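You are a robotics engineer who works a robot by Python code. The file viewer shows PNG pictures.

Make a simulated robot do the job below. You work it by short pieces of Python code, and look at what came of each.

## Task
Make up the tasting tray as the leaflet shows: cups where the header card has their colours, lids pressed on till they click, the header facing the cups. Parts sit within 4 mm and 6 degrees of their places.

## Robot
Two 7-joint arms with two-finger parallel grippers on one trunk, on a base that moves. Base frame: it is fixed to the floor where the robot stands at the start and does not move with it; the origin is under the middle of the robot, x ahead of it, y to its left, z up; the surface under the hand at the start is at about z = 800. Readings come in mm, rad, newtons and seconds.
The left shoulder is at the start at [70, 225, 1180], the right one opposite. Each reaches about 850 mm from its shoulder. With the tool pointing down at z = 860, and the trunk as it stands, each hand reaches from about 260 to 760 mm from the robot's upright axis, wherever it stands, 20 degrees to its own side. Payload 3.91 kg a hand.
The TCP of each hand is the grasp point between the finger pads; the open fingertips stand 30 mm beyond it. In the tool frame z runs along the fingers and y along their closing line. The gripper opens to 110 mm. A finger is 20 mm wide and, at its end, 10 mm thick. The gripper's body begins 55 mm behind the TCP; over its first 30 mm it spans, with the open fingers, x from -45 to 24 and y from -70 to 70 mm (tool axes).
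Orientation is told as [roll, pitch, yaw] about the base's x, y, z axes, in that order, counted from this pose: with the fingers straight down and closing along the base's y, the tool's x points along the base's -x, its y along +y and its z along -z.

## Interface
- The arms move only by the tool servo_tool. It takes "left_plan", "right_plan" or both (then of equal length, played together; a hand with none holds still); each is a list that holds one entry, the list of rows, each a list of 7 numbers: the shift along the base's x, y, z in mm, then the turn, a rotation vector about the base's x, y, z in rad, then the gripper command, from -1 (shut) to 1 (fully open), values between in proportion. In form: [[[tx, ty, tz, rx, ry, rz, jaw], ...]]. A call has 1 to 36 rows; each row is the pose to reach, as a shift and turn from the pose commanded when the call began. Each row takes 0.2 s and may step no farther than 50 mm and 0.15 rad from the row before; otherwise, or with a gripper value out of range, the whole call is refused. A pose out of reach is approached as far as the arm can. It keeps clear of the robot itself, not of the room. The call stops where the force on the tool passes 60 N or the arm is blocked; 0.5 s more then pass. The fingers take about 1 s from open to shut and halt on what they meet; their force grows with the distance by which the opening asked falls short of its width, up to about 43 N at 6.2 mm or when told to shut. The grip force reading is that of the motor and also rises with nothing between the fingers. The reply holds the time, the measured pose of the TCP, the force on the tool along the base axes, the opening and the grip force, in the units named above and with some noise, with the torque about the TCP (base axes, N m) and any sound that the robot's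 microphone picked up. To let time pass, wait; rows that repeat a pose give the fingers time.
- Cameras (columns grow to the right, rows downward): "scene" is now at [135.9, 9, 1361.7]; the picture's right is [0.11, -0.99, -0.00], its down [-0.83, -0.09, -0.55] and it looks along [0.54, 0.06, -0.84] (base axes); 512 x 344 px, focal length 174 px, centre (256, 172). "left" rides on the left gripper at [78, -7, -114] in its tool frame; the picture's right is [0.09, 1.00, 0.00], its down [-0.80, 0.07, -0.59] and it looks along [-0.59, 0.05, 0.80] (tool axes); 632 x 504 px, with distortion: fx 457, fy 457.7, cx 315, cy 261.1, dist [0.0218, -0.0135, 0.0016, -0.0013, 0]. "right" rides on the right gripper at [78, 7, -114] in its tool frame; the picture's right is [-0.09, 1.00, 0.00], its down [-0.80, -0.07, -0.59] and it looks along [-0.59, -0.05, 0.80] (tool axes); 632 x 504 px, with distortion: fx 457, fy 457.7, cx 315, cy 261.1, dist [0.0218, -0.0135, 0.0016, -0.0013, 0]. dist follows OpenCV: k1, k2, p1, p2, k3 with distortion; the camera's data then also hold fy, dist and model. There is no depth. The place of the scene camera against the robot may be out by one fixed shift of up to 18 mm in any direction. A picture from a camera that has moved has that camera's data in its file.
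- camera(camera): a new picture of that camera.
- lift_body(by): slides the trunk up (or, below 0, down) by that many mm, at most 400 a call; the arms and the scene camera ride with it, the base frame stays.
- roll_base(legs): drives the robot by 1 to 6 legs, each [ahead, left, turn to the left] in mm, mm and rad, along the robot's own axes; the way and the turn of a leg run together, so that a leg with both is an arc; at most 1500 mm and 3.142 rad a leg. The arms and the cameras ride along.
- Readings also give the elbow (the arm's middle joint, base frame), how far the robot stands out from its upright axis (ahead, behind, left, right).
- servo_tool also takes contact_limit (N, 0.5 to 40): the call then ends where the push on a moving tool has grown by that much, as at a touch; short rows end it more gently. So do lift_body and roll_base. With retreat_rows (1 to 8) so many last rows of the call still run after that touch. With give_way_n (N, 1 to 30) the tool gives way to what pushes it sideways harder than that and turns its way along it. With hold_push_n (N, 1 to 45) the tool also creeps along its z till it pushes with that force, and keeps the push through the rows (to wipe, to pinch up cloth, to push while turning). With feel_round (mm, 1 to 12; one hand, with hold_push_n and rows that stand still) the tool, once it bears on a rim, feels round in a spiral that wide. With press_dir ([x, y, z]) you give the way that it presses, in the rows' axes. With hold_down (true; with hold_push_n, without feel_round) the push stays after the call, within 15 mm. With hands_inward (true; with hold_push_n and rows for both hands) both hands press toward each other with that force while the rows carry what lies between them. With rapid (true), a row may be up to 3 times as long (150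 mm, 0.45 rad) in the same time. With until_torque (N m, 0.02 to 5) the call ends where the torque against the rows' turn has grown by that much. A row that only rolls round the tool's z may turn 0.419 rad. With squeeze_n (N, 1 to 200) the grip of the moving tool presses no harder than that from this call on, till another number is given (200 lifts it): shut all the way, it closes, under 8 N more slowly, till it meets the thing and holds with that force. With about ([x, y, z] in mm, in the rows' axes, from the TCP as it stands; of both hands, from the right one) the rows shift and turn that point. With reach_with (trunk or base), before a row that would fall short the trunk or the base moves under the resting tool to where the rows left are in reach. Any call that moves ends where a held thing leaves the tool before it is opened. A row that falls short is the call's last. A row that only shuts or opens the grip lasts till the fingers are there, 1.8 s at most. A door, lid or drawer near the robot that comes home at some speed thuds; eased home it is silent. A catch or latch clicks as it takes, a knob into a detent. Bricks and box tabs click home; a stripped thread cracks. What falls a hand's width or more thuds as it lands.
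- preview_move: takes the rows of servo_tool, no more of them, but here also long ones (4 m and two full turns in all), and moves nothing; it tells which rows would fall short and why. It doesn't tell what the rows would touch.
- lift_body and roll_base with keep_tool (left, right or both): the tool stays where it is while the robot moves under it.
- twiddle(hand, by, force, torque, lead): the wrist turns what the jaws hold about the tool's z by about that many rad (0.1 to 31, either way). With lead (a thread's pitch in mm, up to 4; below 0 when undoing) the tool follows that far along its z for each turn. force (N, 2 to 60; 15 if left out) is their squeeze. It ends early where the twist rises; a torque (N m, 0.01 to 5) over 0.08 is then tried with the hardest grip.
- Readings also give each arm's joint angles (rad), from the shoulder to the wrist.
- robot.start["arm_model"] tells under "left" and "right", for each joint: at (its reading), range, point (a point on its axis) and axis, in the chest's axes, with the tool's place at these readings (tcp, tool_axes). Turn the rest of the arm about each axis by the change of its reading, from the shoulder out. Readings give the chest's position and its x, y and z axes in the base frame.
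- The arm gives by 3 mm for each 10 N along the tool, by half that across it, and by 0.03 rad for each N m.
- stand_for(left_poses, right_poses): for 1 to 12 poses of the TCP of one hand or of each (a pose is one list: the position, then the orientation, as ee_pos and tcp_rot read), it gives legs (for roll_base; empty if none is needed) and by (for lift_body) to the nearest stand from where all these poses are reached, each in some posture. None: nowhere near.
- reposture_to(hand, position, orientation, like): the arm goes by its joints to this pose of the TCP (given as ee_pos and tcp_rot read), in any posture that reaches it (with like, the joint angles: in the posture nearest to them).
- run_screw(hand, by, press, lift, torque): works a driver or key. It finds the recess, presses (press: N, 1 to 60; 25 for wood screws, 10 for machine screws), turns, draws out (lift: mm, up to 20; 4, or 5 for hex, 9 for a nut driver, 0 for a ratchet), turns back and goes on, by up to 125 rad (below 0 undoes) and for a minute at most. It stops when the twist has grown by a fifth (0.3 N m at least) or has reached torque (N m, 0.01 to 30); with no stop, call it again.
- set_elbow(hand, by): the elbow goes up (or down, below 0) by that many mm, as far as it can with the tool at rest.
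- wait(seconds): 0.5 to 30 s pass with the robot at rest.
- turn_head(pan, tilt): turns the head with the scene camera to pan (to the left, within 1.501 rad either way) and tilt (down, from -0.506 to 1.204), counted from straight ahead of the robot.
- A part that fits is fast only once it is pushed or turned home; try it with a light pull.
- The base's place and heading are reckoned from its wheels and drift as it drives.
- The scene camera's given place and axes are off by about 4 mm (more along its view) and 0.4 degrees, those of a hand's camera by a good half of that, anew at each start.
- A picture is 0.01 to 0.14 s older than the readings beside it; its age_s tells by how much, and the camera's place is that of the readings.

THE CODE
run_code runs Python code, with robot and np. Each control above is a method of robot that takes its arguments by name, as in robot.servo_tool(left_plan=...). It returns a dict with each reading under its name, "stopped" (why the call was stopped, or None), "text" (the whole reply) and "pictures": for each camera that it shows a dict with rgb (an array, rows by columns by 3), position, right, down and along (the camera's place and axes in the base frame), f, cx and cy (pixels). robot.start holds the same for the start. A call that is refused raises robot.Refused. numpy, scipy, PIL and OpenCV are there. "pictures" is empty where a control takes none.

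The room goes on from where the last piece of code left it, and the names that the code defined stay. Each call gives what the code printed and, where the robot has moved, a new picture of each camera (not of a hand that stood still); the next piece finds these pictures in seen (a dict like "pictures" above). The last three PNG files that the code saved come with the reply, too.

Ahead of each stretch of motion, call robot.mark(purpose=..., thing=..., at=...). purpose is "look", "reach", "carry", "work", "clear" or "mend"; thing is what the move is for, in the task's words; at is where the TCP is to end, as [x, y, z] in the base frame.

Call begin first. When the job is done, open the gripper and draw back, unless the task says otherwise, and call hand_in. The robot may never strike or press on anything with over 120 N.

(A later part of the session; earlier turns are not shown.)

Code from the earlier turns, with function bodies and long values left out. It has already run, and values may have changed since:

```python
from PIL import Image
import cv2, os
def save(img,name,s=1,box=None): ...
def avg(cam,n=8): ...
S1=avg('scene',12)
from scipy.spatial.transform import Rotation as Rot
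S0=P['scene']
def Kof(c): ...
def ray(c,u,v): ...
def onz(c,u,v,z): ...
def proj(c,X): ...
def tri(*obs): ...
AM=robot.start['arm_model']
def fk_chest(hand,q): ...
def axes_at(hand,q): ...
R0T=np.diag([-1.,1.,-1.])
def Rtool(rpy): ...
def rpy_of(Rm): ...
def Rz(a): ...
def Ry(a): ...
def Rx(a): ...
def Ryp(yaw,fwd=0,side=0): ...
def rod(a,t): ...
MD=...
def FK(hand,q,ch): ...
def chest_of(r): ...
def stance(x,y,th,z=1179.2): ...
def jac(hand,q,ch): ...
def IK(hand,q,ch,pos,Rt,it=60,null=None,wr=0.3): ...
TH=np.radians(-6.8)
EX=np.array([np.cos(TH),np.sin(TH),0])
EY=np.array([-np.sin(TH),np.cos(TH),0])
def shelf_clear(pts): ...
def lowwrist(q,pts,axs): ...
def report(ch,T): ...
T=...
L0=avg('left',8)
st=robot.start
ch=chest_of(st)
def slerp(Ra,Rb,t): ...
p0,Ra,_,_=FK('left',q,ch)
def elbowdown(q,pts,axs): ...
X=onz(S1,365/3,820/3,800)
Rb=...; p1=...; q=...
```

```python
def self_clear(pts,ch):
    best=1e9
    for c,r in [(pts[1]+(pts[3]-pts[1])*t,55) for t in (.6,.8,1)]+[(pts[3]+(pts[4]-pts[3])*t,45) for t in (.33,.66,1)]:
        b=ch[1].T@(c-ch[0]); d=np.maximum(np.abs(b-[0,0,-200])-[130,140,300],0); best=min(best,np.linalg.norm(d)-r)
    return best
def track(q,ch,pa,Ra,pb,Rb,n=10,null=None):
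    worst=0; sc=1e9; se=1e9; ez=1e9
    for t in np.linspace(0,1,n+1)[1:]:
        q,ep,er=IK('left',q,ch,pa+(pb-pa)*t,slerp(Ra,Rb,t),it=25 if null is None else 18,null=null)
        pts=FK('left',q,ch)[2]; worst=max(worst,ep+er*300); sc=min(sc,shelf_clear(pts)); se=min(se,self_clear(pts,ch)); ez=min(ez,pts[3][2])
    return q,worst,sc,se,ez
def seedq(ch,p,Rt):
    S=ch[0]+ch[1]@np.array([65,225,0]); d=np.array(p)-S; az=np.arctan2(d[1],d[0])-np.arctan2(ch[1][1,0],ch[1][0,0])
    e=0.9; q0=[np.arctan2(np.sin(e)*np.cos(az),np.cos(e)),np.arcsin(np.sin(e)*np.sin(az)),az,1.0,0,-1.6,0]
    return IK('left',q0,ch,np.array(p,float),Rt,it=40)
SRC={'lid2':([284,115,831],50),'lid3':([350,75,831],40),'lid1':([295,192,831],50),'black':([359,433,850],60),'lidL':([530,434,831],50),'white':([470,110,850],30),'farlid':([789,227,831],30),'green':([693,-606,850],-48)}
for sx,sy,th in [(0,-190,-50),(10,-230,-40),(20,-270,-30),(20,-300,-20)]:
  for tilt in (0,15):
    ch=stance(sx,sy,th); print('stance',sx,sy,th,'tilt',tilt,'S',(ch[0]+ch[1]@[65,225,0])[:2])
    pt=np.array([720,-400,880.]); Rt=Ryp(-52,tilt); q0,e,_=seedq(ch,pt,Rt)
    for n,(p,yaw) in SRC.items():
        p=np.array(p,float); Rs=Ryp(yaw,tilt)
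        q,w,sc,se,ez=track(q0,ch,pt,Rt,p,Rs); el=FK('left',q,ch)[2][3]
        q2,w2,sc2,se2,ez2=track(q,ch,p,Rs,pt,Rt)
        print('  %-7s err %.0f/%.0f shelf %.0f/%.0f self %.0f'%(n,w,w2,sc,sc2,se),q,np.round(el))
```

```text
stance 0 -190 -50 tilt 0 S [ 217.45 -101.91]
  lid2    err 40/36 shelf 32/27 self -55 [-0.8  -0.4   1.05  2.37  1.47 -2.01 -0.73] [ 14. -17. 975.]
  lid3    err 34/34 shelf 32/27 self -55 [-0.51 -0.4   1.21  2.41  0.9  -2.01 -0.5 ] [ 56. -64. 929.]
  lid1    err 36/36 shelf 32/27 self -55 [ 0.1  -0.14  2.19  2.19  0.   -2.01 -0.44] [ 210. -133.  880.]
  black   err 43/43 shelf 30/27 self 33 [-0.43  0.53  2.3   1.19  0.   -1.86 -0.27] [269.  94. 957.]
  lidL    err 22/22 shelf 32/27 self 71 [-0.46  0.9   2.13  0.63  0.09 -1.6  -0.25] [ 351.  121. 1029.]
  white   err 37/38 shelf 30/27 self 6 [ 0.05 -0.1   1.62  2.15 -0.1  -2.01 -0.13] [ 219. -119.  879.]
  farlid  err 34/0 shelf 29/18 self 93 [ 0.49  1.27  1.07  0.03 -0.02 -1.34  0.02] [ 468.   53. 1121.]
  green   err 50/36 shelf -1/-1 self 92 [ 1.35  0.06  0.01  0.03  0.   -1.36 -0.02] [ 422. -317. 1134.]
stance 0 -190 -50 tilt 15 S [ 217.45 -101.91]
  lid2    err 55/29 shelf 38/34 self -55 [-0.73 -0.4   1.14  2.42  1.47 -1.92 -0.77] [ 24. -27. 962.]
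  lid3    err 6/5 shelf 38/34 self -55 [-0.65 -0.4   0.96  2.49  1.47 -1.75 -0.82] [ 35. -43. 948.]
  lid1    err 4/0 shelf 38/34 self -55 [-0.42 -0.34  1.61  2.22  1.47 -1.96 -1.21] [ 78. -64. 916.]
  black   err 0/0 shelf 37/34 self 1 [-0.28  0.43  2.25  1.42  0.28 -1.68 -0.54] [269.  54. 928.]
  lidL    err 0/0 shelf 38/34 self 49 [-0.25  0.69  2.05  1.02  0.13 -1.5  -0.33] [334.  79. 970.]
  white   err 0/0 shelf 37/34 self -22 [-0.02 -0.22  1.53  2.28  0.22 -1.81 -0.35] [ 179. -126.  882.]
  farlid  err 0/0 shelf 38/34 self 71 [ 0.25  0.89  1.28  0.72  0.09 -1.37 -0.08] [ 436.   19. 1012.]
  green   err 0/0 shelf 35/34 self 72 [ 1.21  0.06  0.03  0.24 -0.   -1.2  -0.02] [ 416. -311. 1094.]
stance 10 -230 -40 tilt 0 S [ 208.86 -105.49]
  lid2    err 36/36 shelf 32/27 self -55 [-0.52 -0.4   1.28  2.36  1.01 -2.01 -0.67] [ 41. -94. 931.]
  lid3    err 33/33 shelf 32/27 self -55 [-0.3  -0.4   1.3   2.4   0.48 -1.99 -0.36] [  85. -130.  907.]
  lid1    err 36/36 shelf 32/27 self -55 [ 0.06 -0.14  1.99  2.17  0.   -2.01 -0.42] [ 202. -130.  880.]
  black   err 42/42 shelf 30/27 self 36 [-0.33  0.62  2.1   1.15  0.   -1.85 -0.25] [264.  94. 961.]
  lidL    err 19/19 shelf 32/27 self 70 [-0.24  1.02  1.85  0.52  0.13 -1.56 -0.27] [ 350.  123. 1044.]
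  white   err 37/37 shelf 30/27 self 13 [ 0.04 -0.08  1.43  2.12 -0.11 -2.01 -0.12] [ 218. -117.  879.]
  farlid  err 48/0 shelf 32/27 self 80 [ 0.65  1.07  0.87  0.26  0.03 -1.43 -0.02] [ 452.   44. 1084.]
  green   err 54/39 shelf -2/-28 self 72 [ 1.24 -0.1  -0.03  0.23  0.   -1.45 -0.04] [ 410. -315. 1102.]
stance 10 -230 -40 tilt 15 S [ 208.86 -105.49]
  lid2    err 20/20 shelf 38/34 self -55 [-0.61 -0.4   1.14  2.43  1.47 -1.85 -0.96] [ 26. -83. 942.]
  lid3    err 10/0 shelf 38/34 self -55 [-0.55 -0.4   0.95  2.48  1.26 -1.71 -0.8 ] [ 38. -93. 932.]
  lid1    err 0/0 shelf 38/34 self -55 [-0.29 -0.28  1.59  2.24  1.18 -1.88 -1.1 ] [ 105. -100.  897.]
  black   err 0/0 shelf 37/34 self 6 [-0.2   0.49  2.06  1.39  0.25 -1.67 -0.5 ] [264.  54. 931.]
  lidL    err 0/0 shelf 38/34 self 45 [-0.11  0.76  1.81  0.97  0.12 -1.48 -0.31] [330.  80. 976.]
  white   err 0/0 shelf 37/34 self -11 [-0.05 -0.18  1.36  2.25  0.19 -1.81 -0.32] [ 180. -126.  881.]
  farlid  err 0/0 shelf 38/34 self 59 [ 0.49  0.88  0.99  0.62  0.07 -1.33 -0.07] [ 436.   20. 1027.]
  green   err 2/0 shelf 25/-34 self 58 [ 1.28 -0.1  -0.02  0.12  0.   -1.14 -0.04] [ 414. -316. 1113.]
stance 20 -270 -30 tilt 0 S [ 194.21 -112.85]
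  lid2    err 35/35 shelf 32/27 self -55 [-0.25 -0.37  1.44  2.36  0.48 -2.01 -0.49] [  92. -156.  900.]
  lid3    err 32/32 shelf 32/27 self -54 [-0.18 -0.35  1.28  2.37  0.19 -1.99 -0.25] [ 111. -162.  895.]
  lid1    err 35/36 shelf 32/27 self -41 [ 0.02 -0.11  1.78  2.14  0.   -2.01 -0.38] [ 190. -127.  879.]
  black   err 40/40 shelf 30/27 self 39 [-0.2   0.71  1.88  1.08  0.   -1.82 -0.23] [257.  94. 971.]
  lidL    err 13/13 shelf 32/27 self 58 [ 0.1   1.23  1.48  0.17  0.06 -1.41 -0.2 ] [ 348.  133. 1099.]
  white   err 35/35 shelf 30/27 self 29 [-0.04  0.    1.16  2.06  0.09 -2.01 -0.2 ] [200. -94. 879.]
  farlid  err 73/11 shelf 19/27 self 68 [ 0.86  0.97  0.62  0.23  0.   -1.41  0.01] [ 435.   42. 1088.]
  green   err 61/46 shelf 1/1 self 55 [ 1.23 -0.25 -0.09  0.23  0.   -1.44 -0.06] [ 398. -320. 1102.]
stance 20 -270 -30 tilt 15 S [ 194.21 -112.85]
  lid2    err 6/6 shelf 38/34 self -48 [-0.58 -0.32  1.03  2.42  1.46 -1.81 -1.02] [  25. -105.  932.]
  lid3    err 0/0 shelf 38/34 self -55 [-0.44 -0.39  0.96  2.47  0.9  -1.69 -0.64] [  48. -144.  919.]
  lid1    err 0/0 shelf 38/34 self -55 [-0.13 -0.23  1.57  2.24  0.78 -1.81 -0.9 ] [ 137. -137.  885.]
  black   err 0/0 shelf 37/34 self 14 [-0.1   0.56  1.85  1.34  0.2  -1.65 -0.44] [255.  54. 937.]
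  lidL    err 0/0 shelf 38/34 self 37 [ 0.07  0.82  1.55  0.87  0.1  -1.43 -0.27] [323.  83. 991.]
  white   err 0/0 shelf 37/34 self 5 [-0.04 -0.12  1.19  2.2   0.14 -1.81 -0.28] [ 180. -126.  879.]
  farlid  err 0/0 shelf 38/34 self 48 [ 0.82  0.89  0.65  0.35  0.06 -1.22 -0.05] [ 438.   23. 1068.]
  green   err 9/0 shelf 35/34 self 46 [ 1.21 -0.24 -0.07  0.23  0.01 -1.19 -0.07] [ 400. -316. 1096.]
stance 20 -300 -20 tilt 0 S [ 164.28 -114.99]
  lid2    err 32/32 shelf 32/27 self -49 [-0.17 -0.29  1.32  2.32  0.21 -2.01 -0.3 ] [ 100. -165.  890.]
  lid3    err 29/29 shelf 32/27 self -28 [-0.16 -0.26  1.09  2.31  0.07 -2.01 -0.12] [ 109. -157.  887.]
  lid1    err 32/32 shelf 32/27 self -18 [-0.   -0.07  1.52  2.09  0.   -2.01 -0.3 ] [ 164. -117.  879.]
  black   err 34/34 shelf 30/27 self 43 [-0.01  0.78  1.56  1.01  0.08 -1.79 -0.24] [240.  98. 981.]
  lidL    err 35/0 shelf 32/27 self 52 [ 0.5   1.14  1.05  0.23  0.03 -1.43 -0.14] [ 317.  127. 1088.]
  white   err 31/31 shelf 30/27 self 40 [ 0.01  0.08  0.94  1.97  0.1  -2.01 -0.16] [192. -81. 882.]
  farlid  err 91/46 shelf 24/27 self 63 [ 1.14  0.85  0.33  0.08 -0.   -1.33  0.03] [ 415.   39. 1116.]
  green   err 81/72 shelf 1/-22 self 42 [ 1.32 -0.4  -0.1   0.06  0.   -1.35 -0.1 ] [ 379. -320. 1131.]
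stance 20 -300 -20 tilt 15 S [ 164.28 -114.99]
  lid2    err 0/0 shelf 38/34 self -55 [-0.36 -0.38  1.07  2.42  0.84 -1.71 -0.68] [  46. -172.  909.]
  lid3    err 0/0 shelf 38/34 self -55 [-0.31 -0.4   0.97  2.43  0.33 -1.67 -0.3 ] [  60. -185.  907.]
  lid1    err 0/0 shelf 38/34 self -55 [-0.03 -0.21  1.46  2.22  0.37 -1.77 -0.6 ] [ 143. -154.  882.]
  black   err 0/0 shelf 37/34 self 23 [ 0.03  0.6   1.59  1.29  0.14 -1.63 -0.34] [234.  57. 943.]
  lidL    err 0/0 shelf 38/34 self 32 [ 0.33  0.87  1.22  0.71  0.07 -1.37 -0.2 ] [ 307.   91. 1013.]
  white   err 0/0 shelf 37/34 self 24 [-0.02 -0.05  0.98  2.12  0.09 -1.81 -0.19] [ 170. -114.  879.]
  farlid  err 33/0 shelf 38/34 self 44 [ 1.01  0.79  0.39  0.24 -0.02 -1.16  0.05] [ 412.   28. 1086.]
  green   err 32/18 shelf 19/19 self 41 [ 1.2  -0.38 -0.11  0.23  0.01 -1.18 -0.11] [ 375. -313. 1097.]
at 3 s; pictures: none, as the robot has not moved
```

```python
def hand_pts(p,Rm):
    L=[[x,y,z] for x in(-10,10) for y in(-65,65) for z in (30,)]+[[x,y,z] for x in(-45,30) for y in(-75,75) for z in(-55,-130)]+[[100,y,z] for y in(-30,30) for z in(-95,-135)]
    return p+np.array(L)@Rm.T
def room_clear(p,Rm,pts):
    H=hand_pts(p,Rm); out=[]
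    for c in H:
        xe=578 if c@EY<80 else 600
        dx=xe-c@EX; dz=1147-c[2]; out.append(np.hypot(dx,dz) if dx>0 and dz>0 else max(dx,dz))
    return min(min(out),shelf_clear(pts)), min(600-(H@EY).max(),600-(pts@EY).max()-58), H[:,2].min()
for zt in (1179.2,1250):
  ch=stance(-2,1.6,0,zt); qa=np.array(st['left_joint angles'])
  for p1,pit in (([520,290,930.],15),([480,290,950.],20),([550,300,900.],10)):
    qb,e,_=seedq(ch,p1,Ryp(-7,pit)); print(zt,p1,pit,qb,round(e,1))
    pa=FK('left',qa,ch)[0]
    for t in np.linspace(0,1,7):
        p,Rm,pts,_=FK('left',qa+(qb-qa)*t,ch); u=(np.array(p1)-pa); u/=np.linalg.norm(u); dv=np.linalg.norm(np.cross(p-pa,u))
        print('   ',np.round(p),'dev %.0f'%dv,np.round(room_clear(p,Rm,pts)),np.round(pts[3]))
print()
for p1,pit in (([540,200,930.],40),([540,240,930.],40),([560,240,920.],35),([520,200,950.],45)):
    ch=stance(-2,1.6,0,1250); print(p1,pit)
    q=np.array(st['left_joint angles']); p1=np.array(p1); Rb=Ryp(0,pit); p0=FK('left',q,ch)[0]
    for t in np.linspace(0,1,9)[1:]:
        q,ep,er=IK('left',q,ch,p0+(p1-p0)*t,slerp(Ra,Rb,t))
    for k in range(30):
        q,ep,er=IK('left',q,ch,p1,Rb,it=22,null=elbowdown); p,Rm,pts,_=FK('left',q,ch)
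        if k%4==0: print('e',q,round(ep,1),np.round(pts[3]),np.round(room_clear(p,Rm,pts)))
```

```text
1179.2 [520, 290, 930.0] 15 [ 0.35 -0.07  0.26  1.93 -0.14 -2.01 -0.25] 0.0
    [ 533.  244. 1107.] dev 0 [  46.  149. 1077.] [ 262.  364. 1364.]
    [ 576.   68. 1054.] dev 189 [  -6.  173. 1015.] [ 322.  333. 1303.]
    [ 566. -107. 1089.] dev 346 [ -34.  197. 1038.] [ 357.  304. 1222.]
    [ 570. -161. 1197.] dev 370 [ -70.  223. 1130.] [ 362.  278. 1130.]
    [ 628.  -49. 1243.] dev 263 [-102.  250. 1158.] [ 335.  254. 1039.]
    [ 647.  144. 1126.] dev 144 [ -13.  279. 1084.] [276. 231. 960.]
    [520. 290. 930.] dev 0 [121. 175. 898.] [191. 210. 904.]
1179.2 [480, 290, 950.0] 20 [ 0.22 -0.07  0.25  2.14  0.   -2.01 -0.37] 1.8
    [ 533.  244. 1107.] dev 0 [  46.  149. 1077.] [ 262.  364. 1364.]
    [ 565.   58. 1039.] dev 201 [  -0.  173. 1001.] [ 325.  333. 1298.]
    [ 534. -128. 1072.] dev 368 [  -7.  198. 1021.] [ 359.  304. 1210.]
    [ 527. -183. 1193.] dev 392 [ -34.  225. 1120.] [ 359.  277. 1112.]
    [ 588.  -62. 1251.] dev 254 [ -65.  253. 1158.] [ 322.  253. 1018.]
    [ 610.  141. 1137.] dev 106 [  -0.  284. 1094.] [252. 230. 940.]
    [481. 290. 948.] dev 1 [171. 180. 917.] [156. 208. 892.]
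1179.2 [550, 300, 900.0] 10 [ 0.42 -0.02  0.25  1.72 -0.15 -1.97 -0.22] 0.0
    [ 533.  244. 1107.] dev 0 [  46.  149. 1077.] [ 262.  364. 1364.]
    [ 588.   77. 1066.] dev 181 [ -12.  171. 1027.] [ 320.  336. 1306.]
    [ 597.  -85. 1103.] dev 327 [ -50.  193. 1053.] [ 355.  309. 1229.]
    [ 617. -130. 1198.] dev 352 [ -83.  216. 1133.] [ 363.  285. 1141.]
    [ 674.  -21. 1224.] dev 274 [-108.  240. 1148.] [ 341.  264. 1053.]
    [ 683.  163. 1098.] dev 171 [ -40.  265. 1054.] [289. 244. 974.]
    [550. 300. 900.] dev 0 [ 86. 162. 869.] [212. 225. 914.]
1250 [520, 290, 930.0] 15 [ 0.23 -0.08  0.27  1.86 -0.15 -1.82 -0.24] 0.0
    [ 533.  244. 1177.] dev 0 [  46.  149. 1147.] [ 262.  364. 1435.]
    [ 571.   66. 1116.] dev 190 [ -26.  173. 1080.] [ 325.  333. 1369.]
    [ 558. -109. 1139.] dev 356 [ -36.  198. 1092.] [ 359.  303. 1281.]
    [ 569. -169. 1234.] dev 397 [ -75.  225. 1171.] [ 359.  276. 1183.]
    [ 638.  -65. 1268.] dev 304 [-118.  254. 1187.] [ 323.  252. 1089.]
    [ 662.  129. 1138.] dev 177 [ -33.  285. 1099.] [ 253.  229. 1012.]
    [520. 290. 930.] dev 0 [121. 175. 898.] [157. 207. 963.]
1250 [480, 290, 950.0] 20 [ 0.11 -0.17  0.33  2.08 -0.16 -1.81 -0.31] 0.0
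    [ 533.  244. 1177.] dev 0 [  46.  149. 1147.] [ 262.  364. 1435.]
    [ 555.   53. 1103.] dev 204 [ -15.  177. 1067.] [ 328.  329. 1364.]
    [ 515. -136. 1125.] dev 384 [   1.  206. 1079.] [ 362.  295. 1270.]
    [ 508. -201. 1240.] dev 428 [ -21.  238. 1172.] [ 357.  263. 1166.]
    [ 585.  -90. 1293.] dev 305 [ -72.  272. 1203.] [ 310.  234. 1069.]
    [ 624.  119. 1164.] dev 152 [ -23.  309. 1120.] [228. 208. 995.]
    [480. 290. 950.] dev 0 [170. 180. 918.] [121. 181. 957.]
1250 [550, 300, 900.0] 10 [ 0.33 -0.02  0.25  1.63 -0.16 -1.79 -0.22] 0.0
    [ 533.  244. 1177.] dev 0 [  46.  149. 1147.] [ 262.  364. 1435.]
    [ 585.   77. 1129.] dev 181 [ -36.  170. 1093.] [ 322.  336. 1372.]
    [ 595.  -84. 1155.] dev 333 [ -66.  193. 1109.] [ 356.  309. 1290.]
    [ 622. -133. 1235.] dev 372 [-115.  216. 1175.] [ 360.  285. 1198.]
    [ 687.  -31. 1248.] dev 303 [-126.  241. 1176.] [ 332.  264. 1107.]
    [ 697.  153. 1109.] dev 191 [ -48.  267. 1067.] [ 272.  244. 1028.]
    [550. 300. 900.] dev 0 [ 86. 162. 869.] [185. 225. 972.]

[540, 200, 930.0] 40
e [ 1.72  0.89 -2.14  1.98 -0.69 -0.67  2.45] 0.0 [ 272.  447. 1271.] [155.  66. 901.]
e [ 0.95  0.99 -1.22  1.96 -0.88 -0.85  2.09] 0.0 [ 222.  465. 1151.] [155.  54. 901.]
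e [ 0.26  0.63 -0.35  1.96 -0.93 -1.12  1.5 ] 0.0 [ 151.  396. 1016.] [155. 131. 901.]
e [ 0.07  0.34 -0.13  1.99 -0.63 -1.24  0.92] 0.0 [109. 323. 969.] [155. 209. 901.]
e [ 0.02  0.25 -0.11  2.   -0.43 -1.27  0.65] 0.0 [ 96. 296. 959.] [155. 236. 901.]
e [-0.    0.2  -0.11  2.01 -0.28 -1.28  0.48] 0.0 [ 90. 281. 956.] [155. 252. 901.]
e [-0.01  0.16 -0.11  2.01 -0.18 -1.29  0.36] 0.0 [ 87. 271. 954.] [155. 263. 901.]
e [-0.02  0.13 -0.11  2.01 -0.09 -1.29  0.26] 0.0 [ 85. 263. 952.] [155. 263. 901.]
[540, 240, 930.0] 40
e [ 1.76  1.01 -2.2   1.99 -0.61 -0.62  2.32] 0.0 [ 242.  471. 1272.] [159.  46. 901.]
e [ 1.09  1.12 -1.4   1.98 -0.77 -0.74  2.06] 0.0 [ 204.  486. 1184.] [159.  35. 901.]
e [ 0.4   0.92 -0.56  1.96 -0.91 -0.9   1.73] 0.0 [ 160.  457. 1082.] [159.  69. 901.]
e [ 0.05  0.35  0.01  1.97 -0.83 -1.18  1.  ] 0.0 [106. 327. 970.] [159. 202. 901.]
e [ 0.01  0.19  0.08  1.99 -0.63 -1.24  0.67] 0.0 [ 93. 282. 956.] [159. 217. 901.]
e [-0.01  0.12  0.09  2.   -0.51 -1.26  0.5 ] 0.0 [ 88. 263. 953.] [159. 223. 901.]
e [-0.02  0.09  0.09  2.   -0.43 -1.27  0.4 ] 0.0 [ 85. 253. 951.] [159. 223. 901.]
e [-0.02  0.06  0.09  2.01 -0.37 -1.27  0.33] 0.0 [ 84. 246. 951.] [159. 223. 901.]
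[560, 240, 920.0] 35
e [ 1.74  0.93 -2.16  1.87 -0.69 -0.49  2.36] 0.0 [ 263.  455. 1273.] [138.  59. 890.]
e [ 1.04  1.02 -1.28  1.84 -0.92 -0.67  2.07] 0.0 [ 224.  470. 1167.] [138.  49. 890.]
e [ 0.37  0.68 -0.35  1.81 -1.12 -0.99  1.62] 0.0 [ 175.  407. 1036.] [138. 117. 890.]
e [ 0.18  0.26  0.05  1.83 -0.98 -1.26  1.02] 0.0 [141. 302. 969.] [138. 195. 890.]
e [ 0.14  0.15  0.1   1.85 -0.79 -1.32  0.76] 0.0 [130. 273. 960.] [138. 207. 890.]
e [ 0.12  0.11  0.11  1.87 -0.67 -1.33  0.61] 0.0 [125. 260. 957.] [138. 216. 890.]
e [ 0.1   0.08  0.11  1.88 -0.57 -1.34  0.51] 0.0 [122. 251. 955.] [138. 220. 890.]
e [ 0.1   0.06  0.11  1.88 -0.5  -1.35  0.43] 0.0 [119. 246. 954.] [138. 220. 890.]
[520, 200, 950.0] 45
e [ 1.76  0.96 -2.17  2.11 -0.64 -0.79  2.43] 0.0 [ 254.  462. 1274.] [165.  54. 922.]
e [ 1.01  1.08 -1.33  2.1  -0.77 -0.91  2.1 ] 0.0 [ 207.  481. 1170.] [165.  40. 922.]
e [ 0.28  0.84 -0.49  2.1  -0.79 -1.07  1.62] 0.0 [ 144.  441. 1055.] [165.  87. 922.]
e [-0.02  0.44 -0.17  2.12 -0.48 -1.2   0.89] 0.0 [ 84. 350. 977.] [165. 185. 922.]
e [-0.08  0.3  -0.14  2.13 -0.23 -1.22  0.54] 0.0 [ 67. 310. 962.] [165. 226. 922.]
e [-0.1   0.22 -0.14  2.14 -0.07 -1.23  0.32] 0.0 [ 60. 286. 956.] [165. 251. 922.]
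e [-0.11  0.16 -0.15  2.14  0.05 -1.23  0.17] 0.0 [ 57. 269. 953.] [165. 266. 922.]
e [-0.12  0.12 -0.15  2.13  0.13 -1.23  0.06] 0.0 [ 56. 257. 952.] [165. 266. 922.]
at 3 s; pictures: none, as the robot has not moved
```

```python
ST={'r':robot.start}; LOG=[]
def upd(r):
    if 'left_ee_pos' in r: ST['r']=r; LOG.append({k:v for k,v in r.items() if k!='pictures'})
    return r
def pose(h='left'):
    r=ST['r']; return np.array(r[h+'_ee_pos'],float),Rtool(r[h+'_tcp_rot'])
def jaw(g): return float(np.clip(g/55.-1,-1,1))
GAP={'left':110,'right':110}
def rv(Ra,Rb): return Rot.from_matrix(Rb@Ra.T).as_rotvec()
def dense(W,blend=25):
    # W: list of (pos,R,gap); corners rounded
    Rf=W[0][1]; V=[np.r_[p,rv(Rf,Rm),g] for p,Rm,g in W]; out=[V[0]]
    def line(a,b):
        for t in np.linspace(0,1,41)[1:]: out.append(a+(b-a)*t)
    cur=V[0]
    for i in range(1,len(V)-1):
        bl=blend[i-1] if hasattr(blend,'__len__') else blend
        la=np.linalg.norm((V[i]-V[i-1])[:3])+1e-6; lb=np.linalg.norm((V[i+1]-V[i])[:3])+1e-6
        a=V[i]+(V[i-1]-V[i])*min(bl/la,.5); b=V[i]+(V[i+1]-V[i])*min(bl/lb,.5)
        line(cur,a)
        for t in np.linspace(0,1,21)[1:]: out.append((1-t)**2*a+2*t*(1-t)*V[i]+t*t*b)
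        cur=b
    line(cur,V[-1]); return np.array(out)
def make_rows(h,W,v=38,w=0.12,blend=25,ramp=2.5,gap=None):
    p0,Ra=pose(h); W2=[(p0,Ra,GAP[h])]
    for x in W:
        W2.append((np.array(x[0],float),x[1] if len(x)>1 and x[1] is not None else W2[-1][1],x[2] if len(x)>2 else W2[-1][2]))
    D=dense(W2,blend); dd=np.diff(D,axis=0)
    s=np.r_[0,np.cumsum(np.maximum(np.maximum(np.linalg.norm(dd[:,:3],axis=1)/v,np.linalg.norm(dd[:,3:6],axis=1)/w),np.abs(dd[:,6])/22)+1e-9)]
    n=max(1,int(np.ceil(s[-1]+min(ramp,s[-1])))); k=np.arange(n)+.5; vel=np.minimum(1,np.minimum(k,n-k)/max(min(ramp,s[-1]),.5)); ss=np.cumsum(vel)/vel.sum()*s[-1]
    X=np.array([np.interp(ss,s,D[:,j]) for j in range(7)]).T
    rows=[[*(x[:3]-p0),*x[3:6],jaw(x[6])] for x in X]
    return [[float(a) for a in r] for r in rows],W2[-1][2]
def sim_rows(h,rows):
    r=ST['r']; ch=chest_of(r); q=np.array(r[h+'_joint angles']); p0,Ra,_,_=FK(h,q,ch); out=[]
    for x in rows:
        q,ep,er=IK(h,q,ch,p0+x[:3],Rot.from_rotvec(x[3:6]).as_matrix()@Ra,it=20); p,Rm,pts,_=FK(h,q,ch)
        out.append([ep+300*er,*room_clear(p,Rm,pts),pts[3][2],self_clear(pts,ch)])
    out=np.array(out); print('sim: err %.1f shelf %.0f wall %.0f lowest %.0f elbowz %.0f self %.0f'%(out[:,0].max(),*out[:,1:].min(0)),'q',q,'rows',len(rows)); return q,out
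def show(h='left',r=None):
    r=r or ST['r']; q=np.array(r[h+'_joint angles']); p,Rm,pts,_=FK(h,q,chest_of(r))
    print(h,'t',r['time'],'pos',r[h+'_ee_pos'],'rpy',np.degrees(r[h+'_tcp_rot']).round(1),'F',r[h+'_force'],'M',r[h+'_moment'],'gap',r[h+'_finger_gap'],r[h+'_grip_force'],'stop',r['stopped'])
    print('   q',q,'elbow',r[h+'_elbow'],'J5z %.0f shelf %.0f'%(pts[4][2],shelf_clear(pts)),'chest',r['chest position'])
    ex=[l for l in r['text'].split('\n') if not l.startswith(('time','left_','right_','trunk travel','robot x','stands out','chest','head pan'))]
    if ex: print('   !!',ex)
def run(h,rows,g,**kw):
    r=upd(robot.servo_tool(**{h+'_plan':[rows]},**kw)); GAP[h]=g; show(h); return r
def go(h,W,kw={},**k):
    rows,g=make_rows(h,W,**k); return run(h,rows,g,**kw)
PICS={}
def snap(name,cam='left',n=4):
    c=avg(cam,n); c['state']=LOG[-1] if LOG else robot.start; c['cam']=cam; PICS[name]=c; return c
PICS['L0']=dict(L0,state=robot.start,cam='left')
robot.mark(purpose="reach", thing="long divider", at=[540,180,935])
rows,g=make_rows('left',[([540,180,935],Ryp(0,40))]); sim_rows('left',rows)
run('left',rows,g)
r=upd(robot.lift_body(by=70,keep_tool='left')); show()
```

```text
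sim: err 0.0 shelf 47 wall 91 lowest 908 elbowz 1285 self 124 q [ 2.1   0.75 -2.31  2.09 -0.83 -0.5   2.77] rows 9
left t 5.8 pos [538.4, 179.6, 936.7] rpy [ -0.3 -40.1   0.3] F [0.9, 0.2, 1.0] M [0.03, 0.01, -0.02] gap 109.9 0.0 stop None
   q [ 1.92  0.84 -2.09  2.08 -0.95 -0.56  2.69] elbow [271.6, 438.0, 1243.4] J5z 1156 shelf 171 chest [4.5, 0.2, 1182.4]
   !! ["left joints allow a turn about the tool's z of: [5.76, -0.349]"]
left t 7.6 pos [536.7, 179.7, 935.6] rpy [ -0.2 -40.    0.3] F [-0.7, -0.4, -0.4] M [0.0, 0.0, 0.02] gap 109.9 0.1 stop None
   q [ 1.78  0.8  -2.19  2.01 -0.74 -0.68  2.59] elbow [289.9, 428.5, 1287.6] J5z 1153 shelf 167 chest [5.5, 0.6, 1250.0]
at 8 s; pictures: scene, right, left
```

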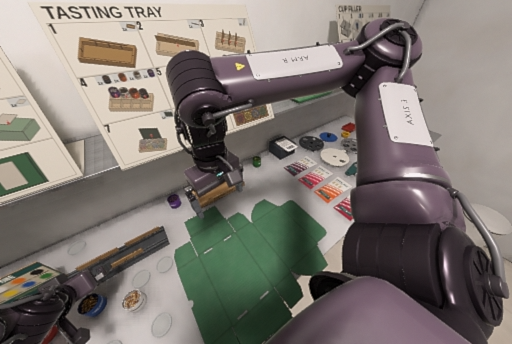

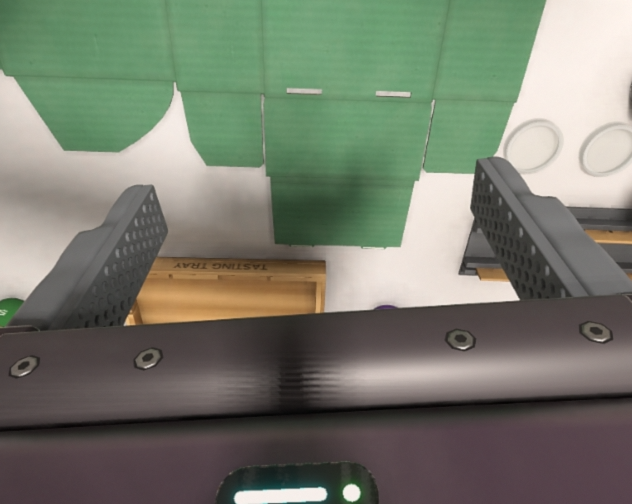

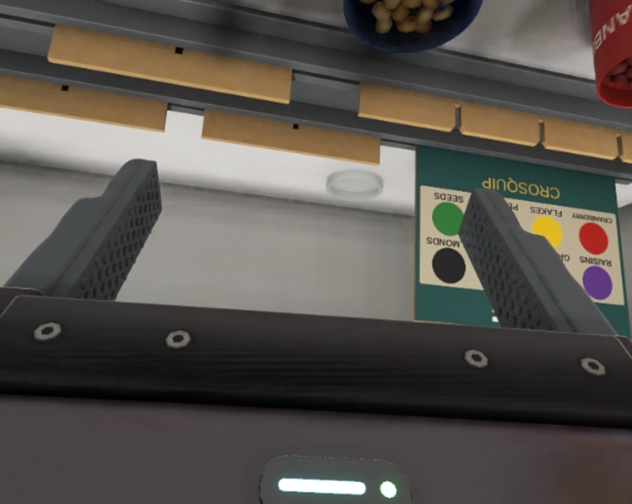

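```python
L1=snap('L1','left',6); R1=snap('R1','right',6); S3=snap('S3','scene',8)
r=upd(robot.set_elbow(hand='left',by=-340)); show()
save(L1['rgb'],'a.png',2.4,(0,0,632,340)); save(R1['rgb'],'b.png',5,(110,230,350,335)); save(S3['rgb'],'c.png',7,(40,0,290,170))
```

```text
left t 10.6 pos [537.6, 179.9, 936.5] rpy [ -0.2 -40.    0.3] F [0.0, 0.4, -0.1] M [-0.03, 0.0, 0.01] gap 109.9 0.0 stop None
   q [ 0.19  0.47 -0.27  1.99 -0.86 -1.23  1.32] elbow [138.2, 352.3, 990.6] J5z 1090 shelf 172 chest [3.8, -0.2, 1249.6]
   !! ['left hand out of reach, approached as far as the arm can: row 1']
at 11 s; pictures: scene, a.png, b.png, c.png
```

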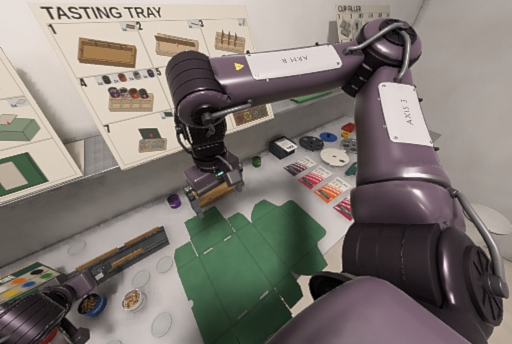

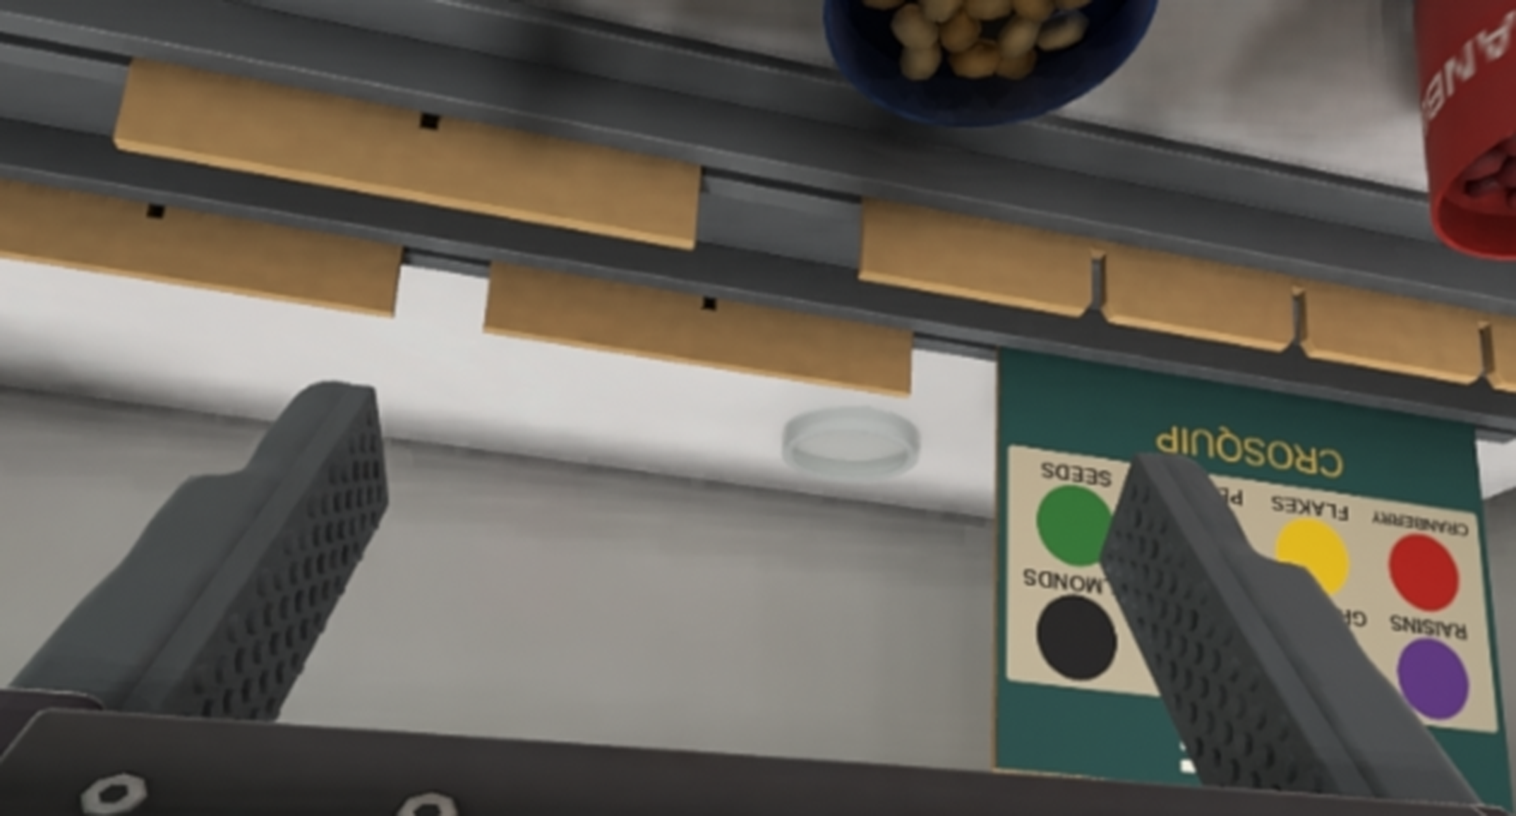

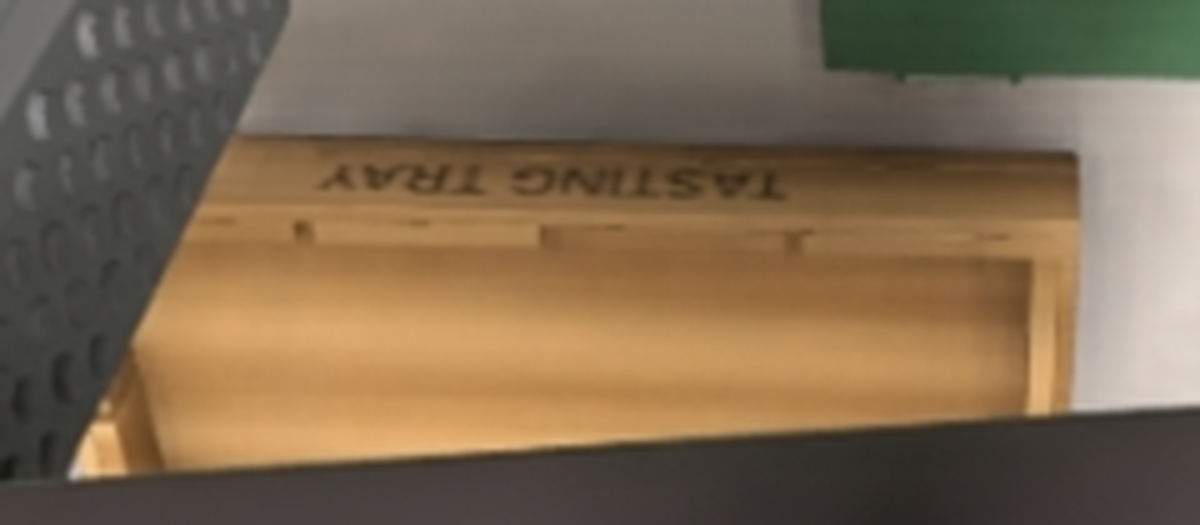

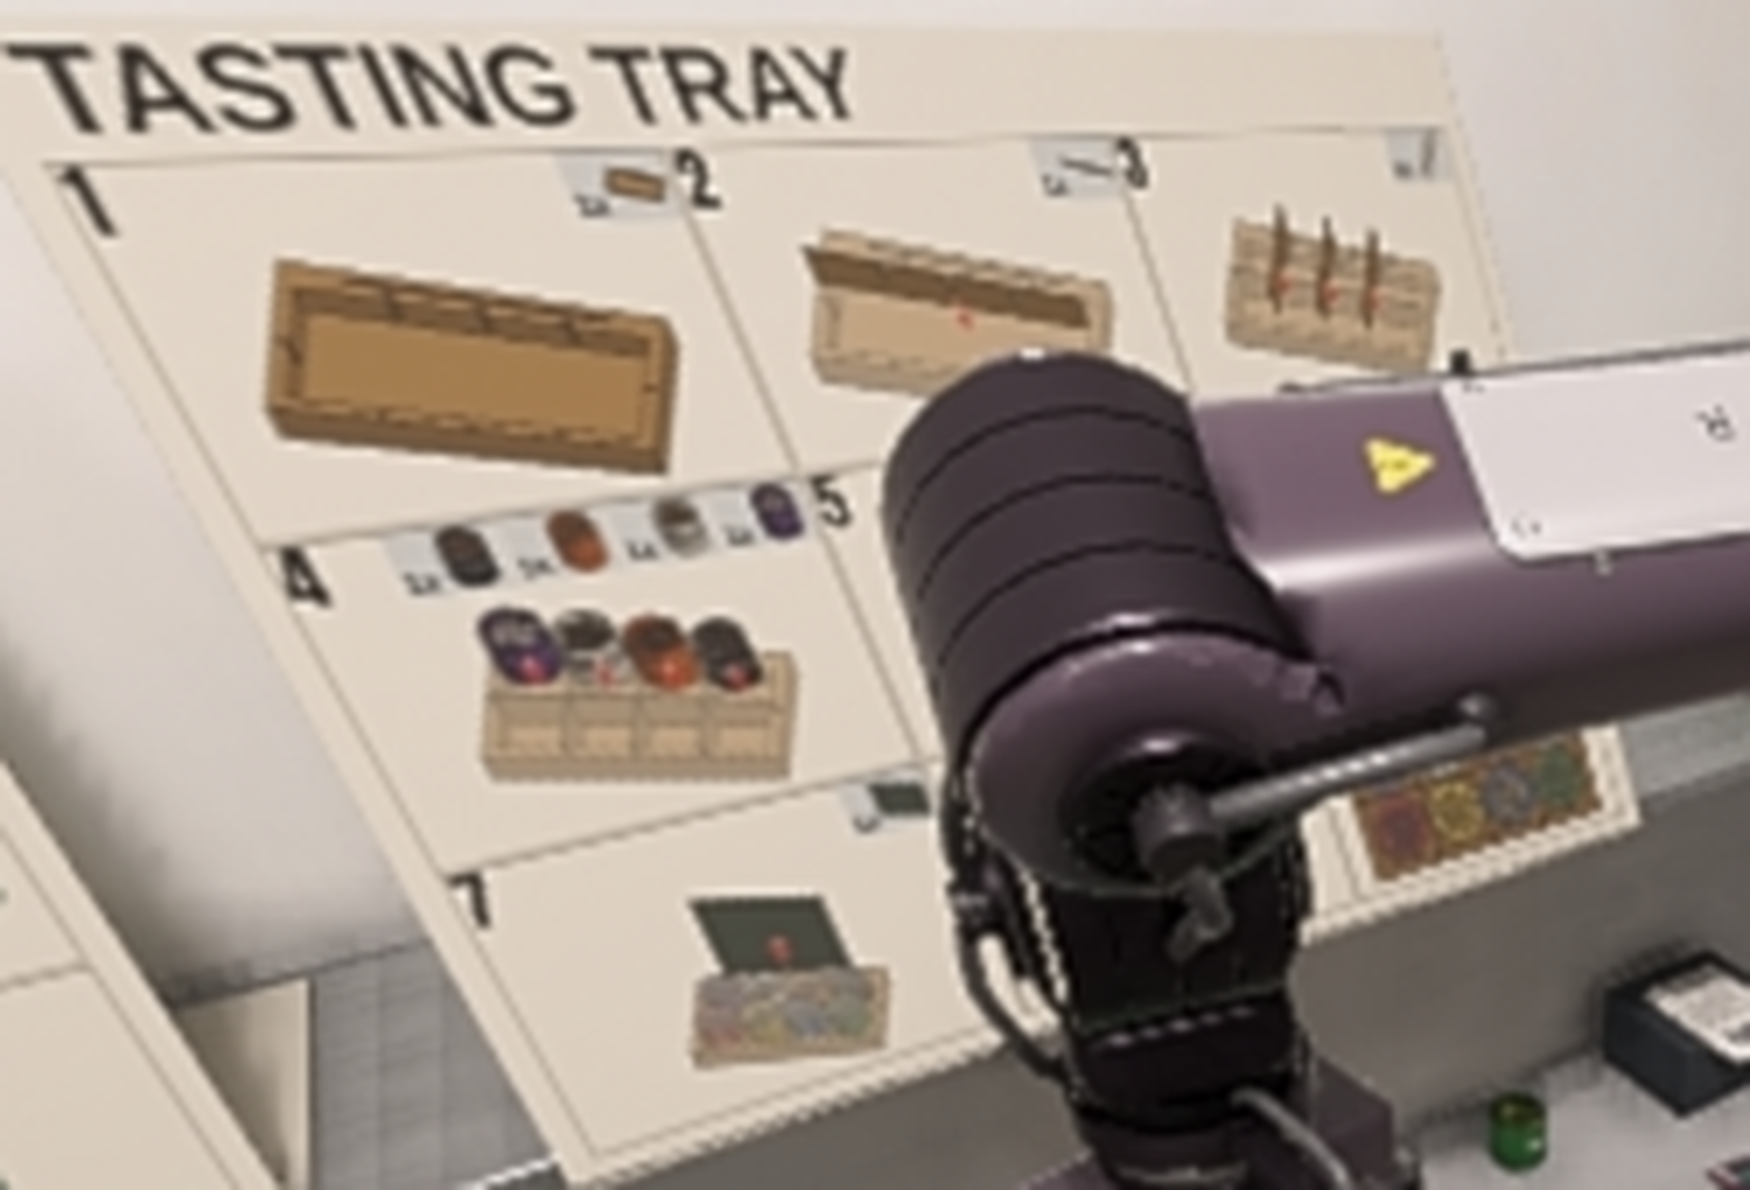

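```python
from PIL import ImageDraw
def zoom(c,box,s,name,pts=None,lines=None,gain=1.0,tick=10,stretch=False):
    x0,y0,x1,y1=[int(b) for b in box]; x0=max(x0,0);y0=max(y0,0); x1=min(x1,c['rgb'].shape[1]); y1=min(y1,c['rgb'].shape[0])
    a=c['rgb'][y0:y1,x0:x1].astype(float)*gain
    if stretch:
        lo,hi=np.percentile(a,stretch if hasattr(stretch,'__len__') else [1,99]); a=(a-lo)/(hi-lo)*255
    a=cv2.resize(np.clip(a,0,255).astype(np.uint8),None,fx=s,fy=s,interpolation=cv2.INTER_CUBIC); im=Image.fromarray(a); d=ImageDraw.Draw(im)
    f=lambda u,v:((u-x0+.5)*s-.5,(v-y0+.5)*s-.5)
    for u in range((x0//tick+1)*tick,x1,tick):
        X=f(u,0)[0]; d.line([X,0,X,6],fill=(255,255,0)); d.text((X-8,7),str(u),fill=(255,255,0))
    for v in range((y0//tick+1)*tick,y1,tick):
        Y=f(0,v)[1]; d.line([0,Y,6,Y],fill=(255,255,0)); d.text((8,Y-5),str(v),fill=(255,255,0))
    if pts is not None:
        for u,v in np.atleast_2d(pts):
            X,Y=f(u,v); d.line([X-5,Y,X+5,Y],fill=(255,0,255)); d.line([X,Y-5,X,Y+5],fill=(255,0,255))
    for L in (lines or []):
        d.line([f(u,v) for u,v in L],fill=(0,255,255),width=1)
    if name: im.save(name)
    return im
def unz(box,s,X,Y): return ((X+.5)/s-.5+box[0],(Y+.5)/s-.5+box[1])
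def blob(c,u,v,tol=45,r=25):
    a=c['rgb'].astype(float); col=a[int(v)-1:int(v)+2,int(u)-1:int(u)+2].mean((0,1)); m=(np.linalg.norm(a-col,axis=2)<tol).astype(np.uint8)
    mm=np.zeros_like(m); cv2.circle(mm,(int(u),int(v)),r,1,-1); n,lab=cv2.connectedComponents(m*mm); ys,xs=np.nonzero(lab==lab[int(v),int(u)]); return xs.mean(),ys.mean(),len(xs)
L0=PICS['L0']
d0=dict(green=(335,237),black=(336,258),red=(449,258),purple=(458,280))
d1=dict(green=(447,218),black=(448,265),red=(593,238),purple=(597,283))
for k in d0:
    a=blob(L0,*d0[k]); b=blob(L1,*d1[k]); print(k,np.round(a,1),np.round(b,1),tri((L0,*a[:2]),(L1,*b[:2])))
b0=(240,110,0,0); b1=(0,0,0,0)
for n,a,b in [('long R end',(83,168),(860,275)),('s1 top',(336,218),(1096,315)),('s2 top',(562,267),(1297,352)),('s3 top',(781,313),(1484,382)),('head TR',(281,688),(994,769))]:
    print(n,tri((L0,*unz(b0,4,*a)),(L1,*unz(b1,2.4,*b))))
p,Rm=np.array(L1['state']['left_ee_pos']),Rtool(L1['state']['left_tcp_rot'])
F=np.array([[x,y,30] for y in(-55,55) for x in(10,-10)]); fp=proj(L1,p+F@Rm.T); print(fp)
A=zoom(L1,(110,140,180,230),9,None,pts=fp,gain=1.6);B=zoom(L1,(445,170,515,260),9,None,pts=fp,gain=1.6)
def cat(ims,name):
    W=sum(i.width for i in ims);H=max(i.height for i in ims); o=Image.new('RGB',(W,H)); x=0
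    for i in ims: o.paste(i,(x,0)); x+=i.width
    o.save(name)
cat([A,B],'a.png')
zoom(L0,(0,40,320,230),5,'b.png',tick=20,gain=1.3)
```

```text
green [335.1 236.5 274. ] [447.7 218.3 783. ] (array([687.29, 273.82, 870.46]), [array([-0.9,  0.3]), array([ 1.4, -0.2])])
black [336.4 257.5 311. ] [448.4 265.2 872. ] (array([687.67, 273.94, 902.27]), [array([-0.8,  0.3]), array([ 1.2, -0.1])])
red [449.  258.6 243. ] [593.1 238.1 664. ] (array([702.42, 383.59, 871.01]), [array([-0.8,  0.5]), array([ 1.5, -0.2])])
purple [457.6 279.9 299. ] [596.9 282.4 747. ] (array([702.7 , 383.68, 902.73]), [array([-0.9,  0.5]), array([ 1.6, -0.1])])
long R end (array([624.81, 202.24, 838.82]), [array([-0.5,  0.1]), array([ 0.9, -0.2])])
s1 top (array([631.49, 258.66, 839.44]), [array([-0.5,  0.2]), array([ 1. , -0.2])])
s2 top (array([638.7 , 310.77, 840.19]), [array([-0.6,  0.4]), array([ 1.3, -0.3])])
s3 top (array([646.24, 363.19, 839.52]), [array([-0.7,  0.5]), array([ 1.5, -0.3])])
head TR (array([686.23, 251.21, 939.29]), [array([-1. ,  0.3]), array([ 1.4, -0.1])])
[[156.28 150.9 ]
 [163.05 204.07]
 [482.2  177.31]
 [465.67 226.68]]
at 11 s; pictures: a.png, b.png
```

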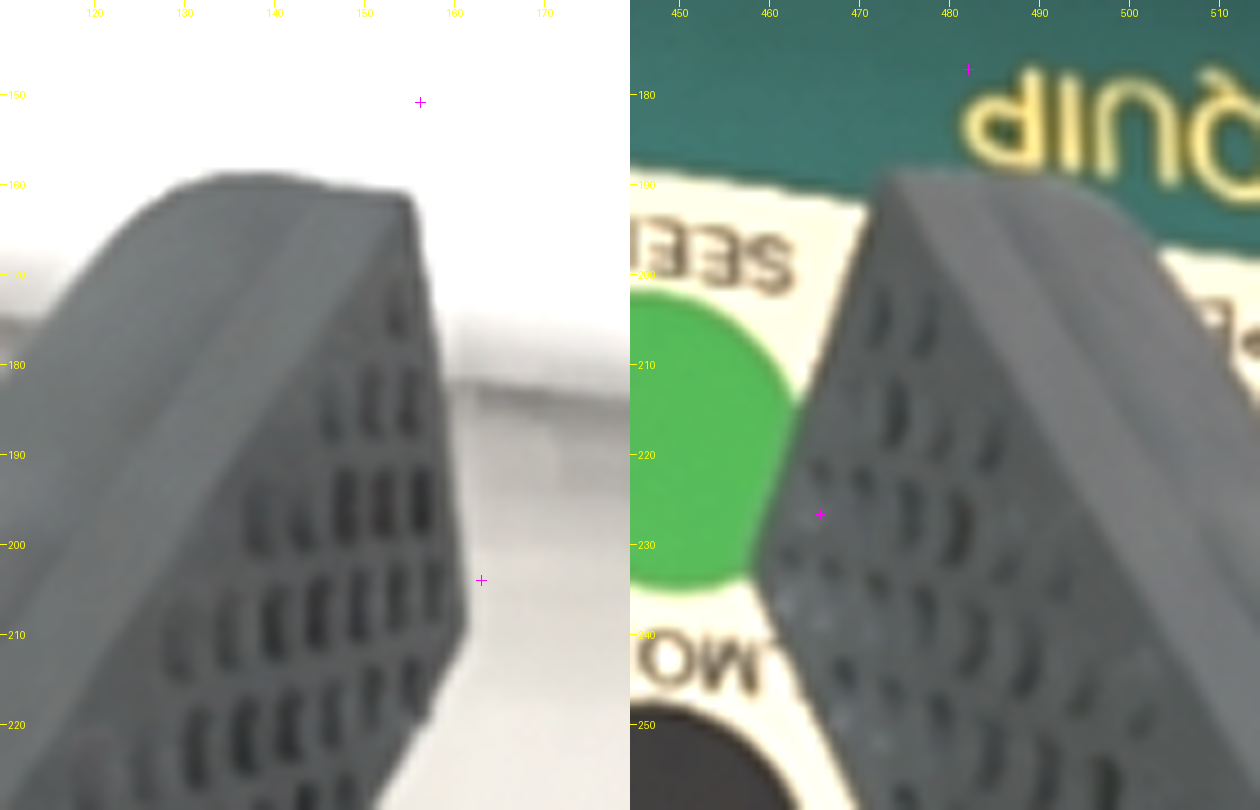

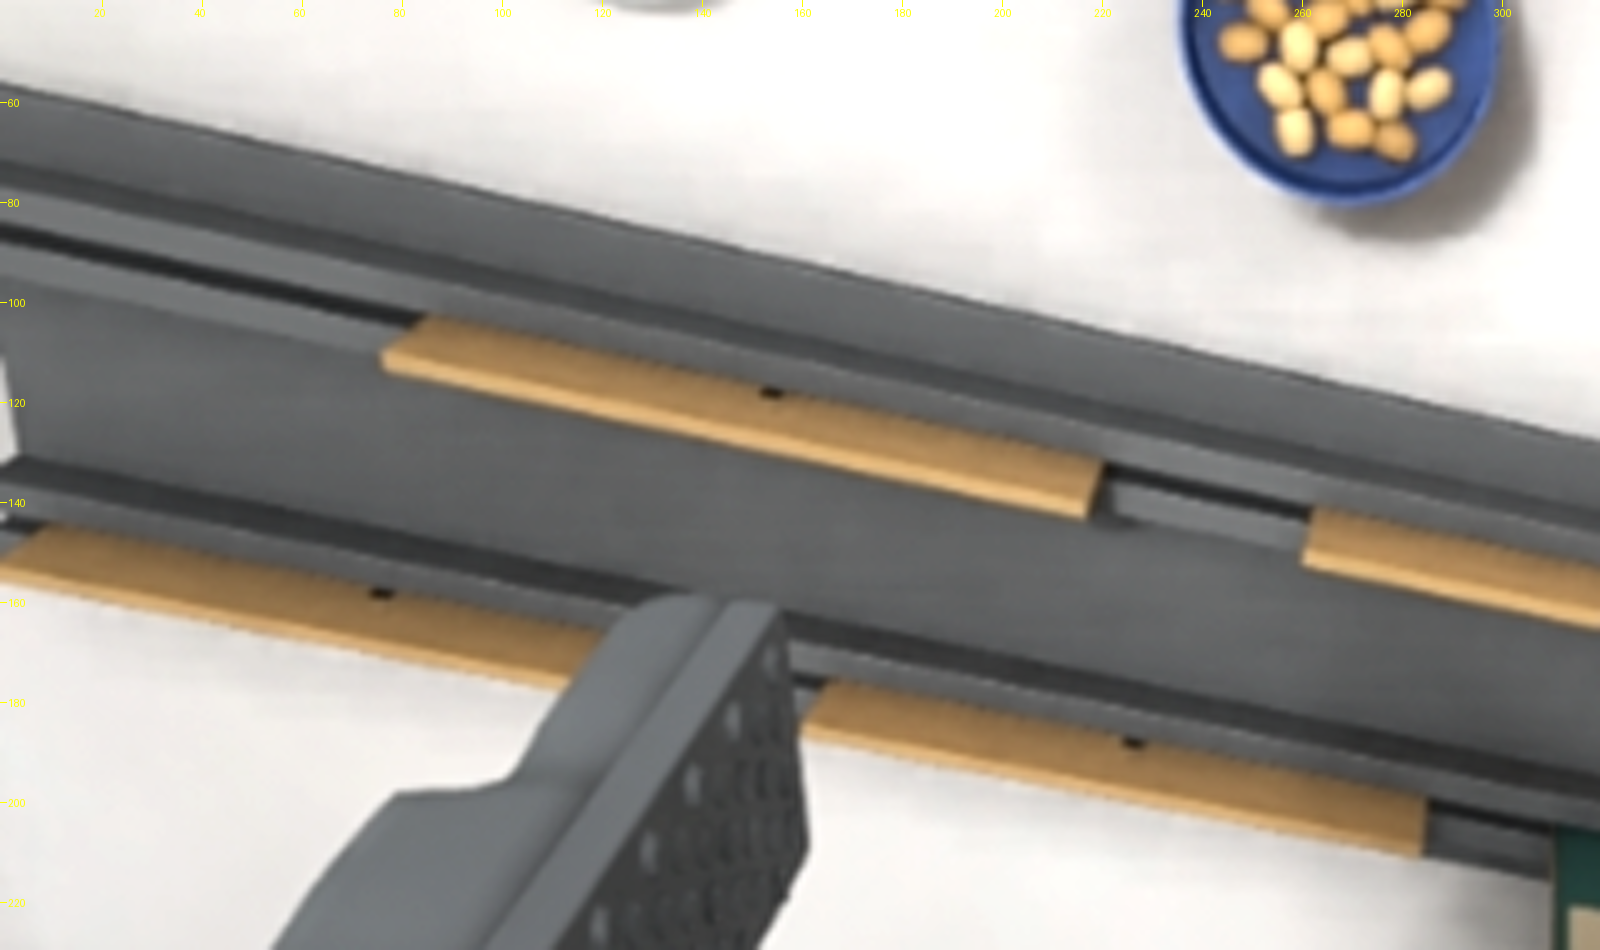

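```python
RK=-8.0; KX=Rz(np.radians(RK))[:,0]; KY=Rz(np.radians(RK))[:,1]; Z=np.array([0,0,1.])
LC=np.array([638.7,310.8,839.5])
RL=Ryp(RK-90,-45); print(RL)
tip=LC-KY*40+Z*45; pre=tip-30*RL[:,2]; print(pre)
rows,g=make_rows('left',[(pre-KX*45+Z*15,slerp(pose()[1],RL,.7),60),(pre,RL,30)]); q,out=sim_rows('left',rows); print(out.round(0))
print(robot.preview_move(left_plan=[rows])['text'])
def hdr_clear(p,Rm):
    pts=np.array([[x,y,z] for x in np.linspace(-45,24,4) for y in np.linspace(-70,70,15) for z in(-55,-85,-130)]+[[x,y,z] for x in(60,105) for y in(-35,0,25) for z in(-90,-140)])@Rm.T+p-LC
    b=np.c_[pts@KX,pts@KY,pts[:,2]+LC[2]]; d=np.maximum(np.abs(b-[55,26,870])-[2,78,70],0); return np.linalg.norm(d,axis=1).min()
p0,Ra=pose(); print([round(hdr_clear(p0+x[:3],Rot.from_rotvec(x[3:6]).as_matrix()@Ra)) for x in rows])
```

```text
[[ 0.1   0.99  0.1 ]
 [ 0.7  -0.14  0.7 ]
 [ 0.71  0.   -0.71]]
[630.18 250.18 905.71]
sim: err 0.0 shelf 21 wall 177 lowest 873 elbowz 972 self 11 q [ 0.95  0.12 -0.55  0.74 -1.22 -1.86 -0.26] rows 21
[[   0.  153.  177.  908.  986.  106.]
 [   0.  151.  194.  904.  980.   95.]
 [   0.  138.  225.  899.  974.   75.]
 [   0.  122.  229.  894.  972.   51.]
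 [   0.  107.  227.  889.  973.   28.]
 [   0.   94.  227.  885.  979.   17.]
 [   0.   83.  227.  882.  985.   12.]
 [   0.   76.  227.  880.  991.   11.]
 [   0.   72.  228.  878.  997.   14.]
 [   0.   64.  228.  877. 1002.   17.]
 [   0.   55.  230.  875. 1003.   25.]
 [   0.   46.  233.  874. 1005.   33.]
 [   0.   40.  232.  873. 1009.   41.]
 [   0.   34.  233.  873. 1015.   48.]
 [   0.   32.  234.  873. 1022.   55.]
 [   0.   32.  236.  873. 1032.   60.]
 [   0.   34.  239.  874. 1045.   66.]
 [   0.   28.  244.  875. 1059.   71.]
 [   0.   23.  248.  877. 1076.   75.]
 [   0.   21.  249.  879. 1086.   77.]
 [   0.   21.  248.  879. 1089.   78.]]
every row is in reach
[160, 154, 144, 134, 124, 115, 106, 97, 89, 81, 74, 67, 61, 56, 50, 46, 40, 39, 37, 38, 38]
at 11 s; pictures: scene
```

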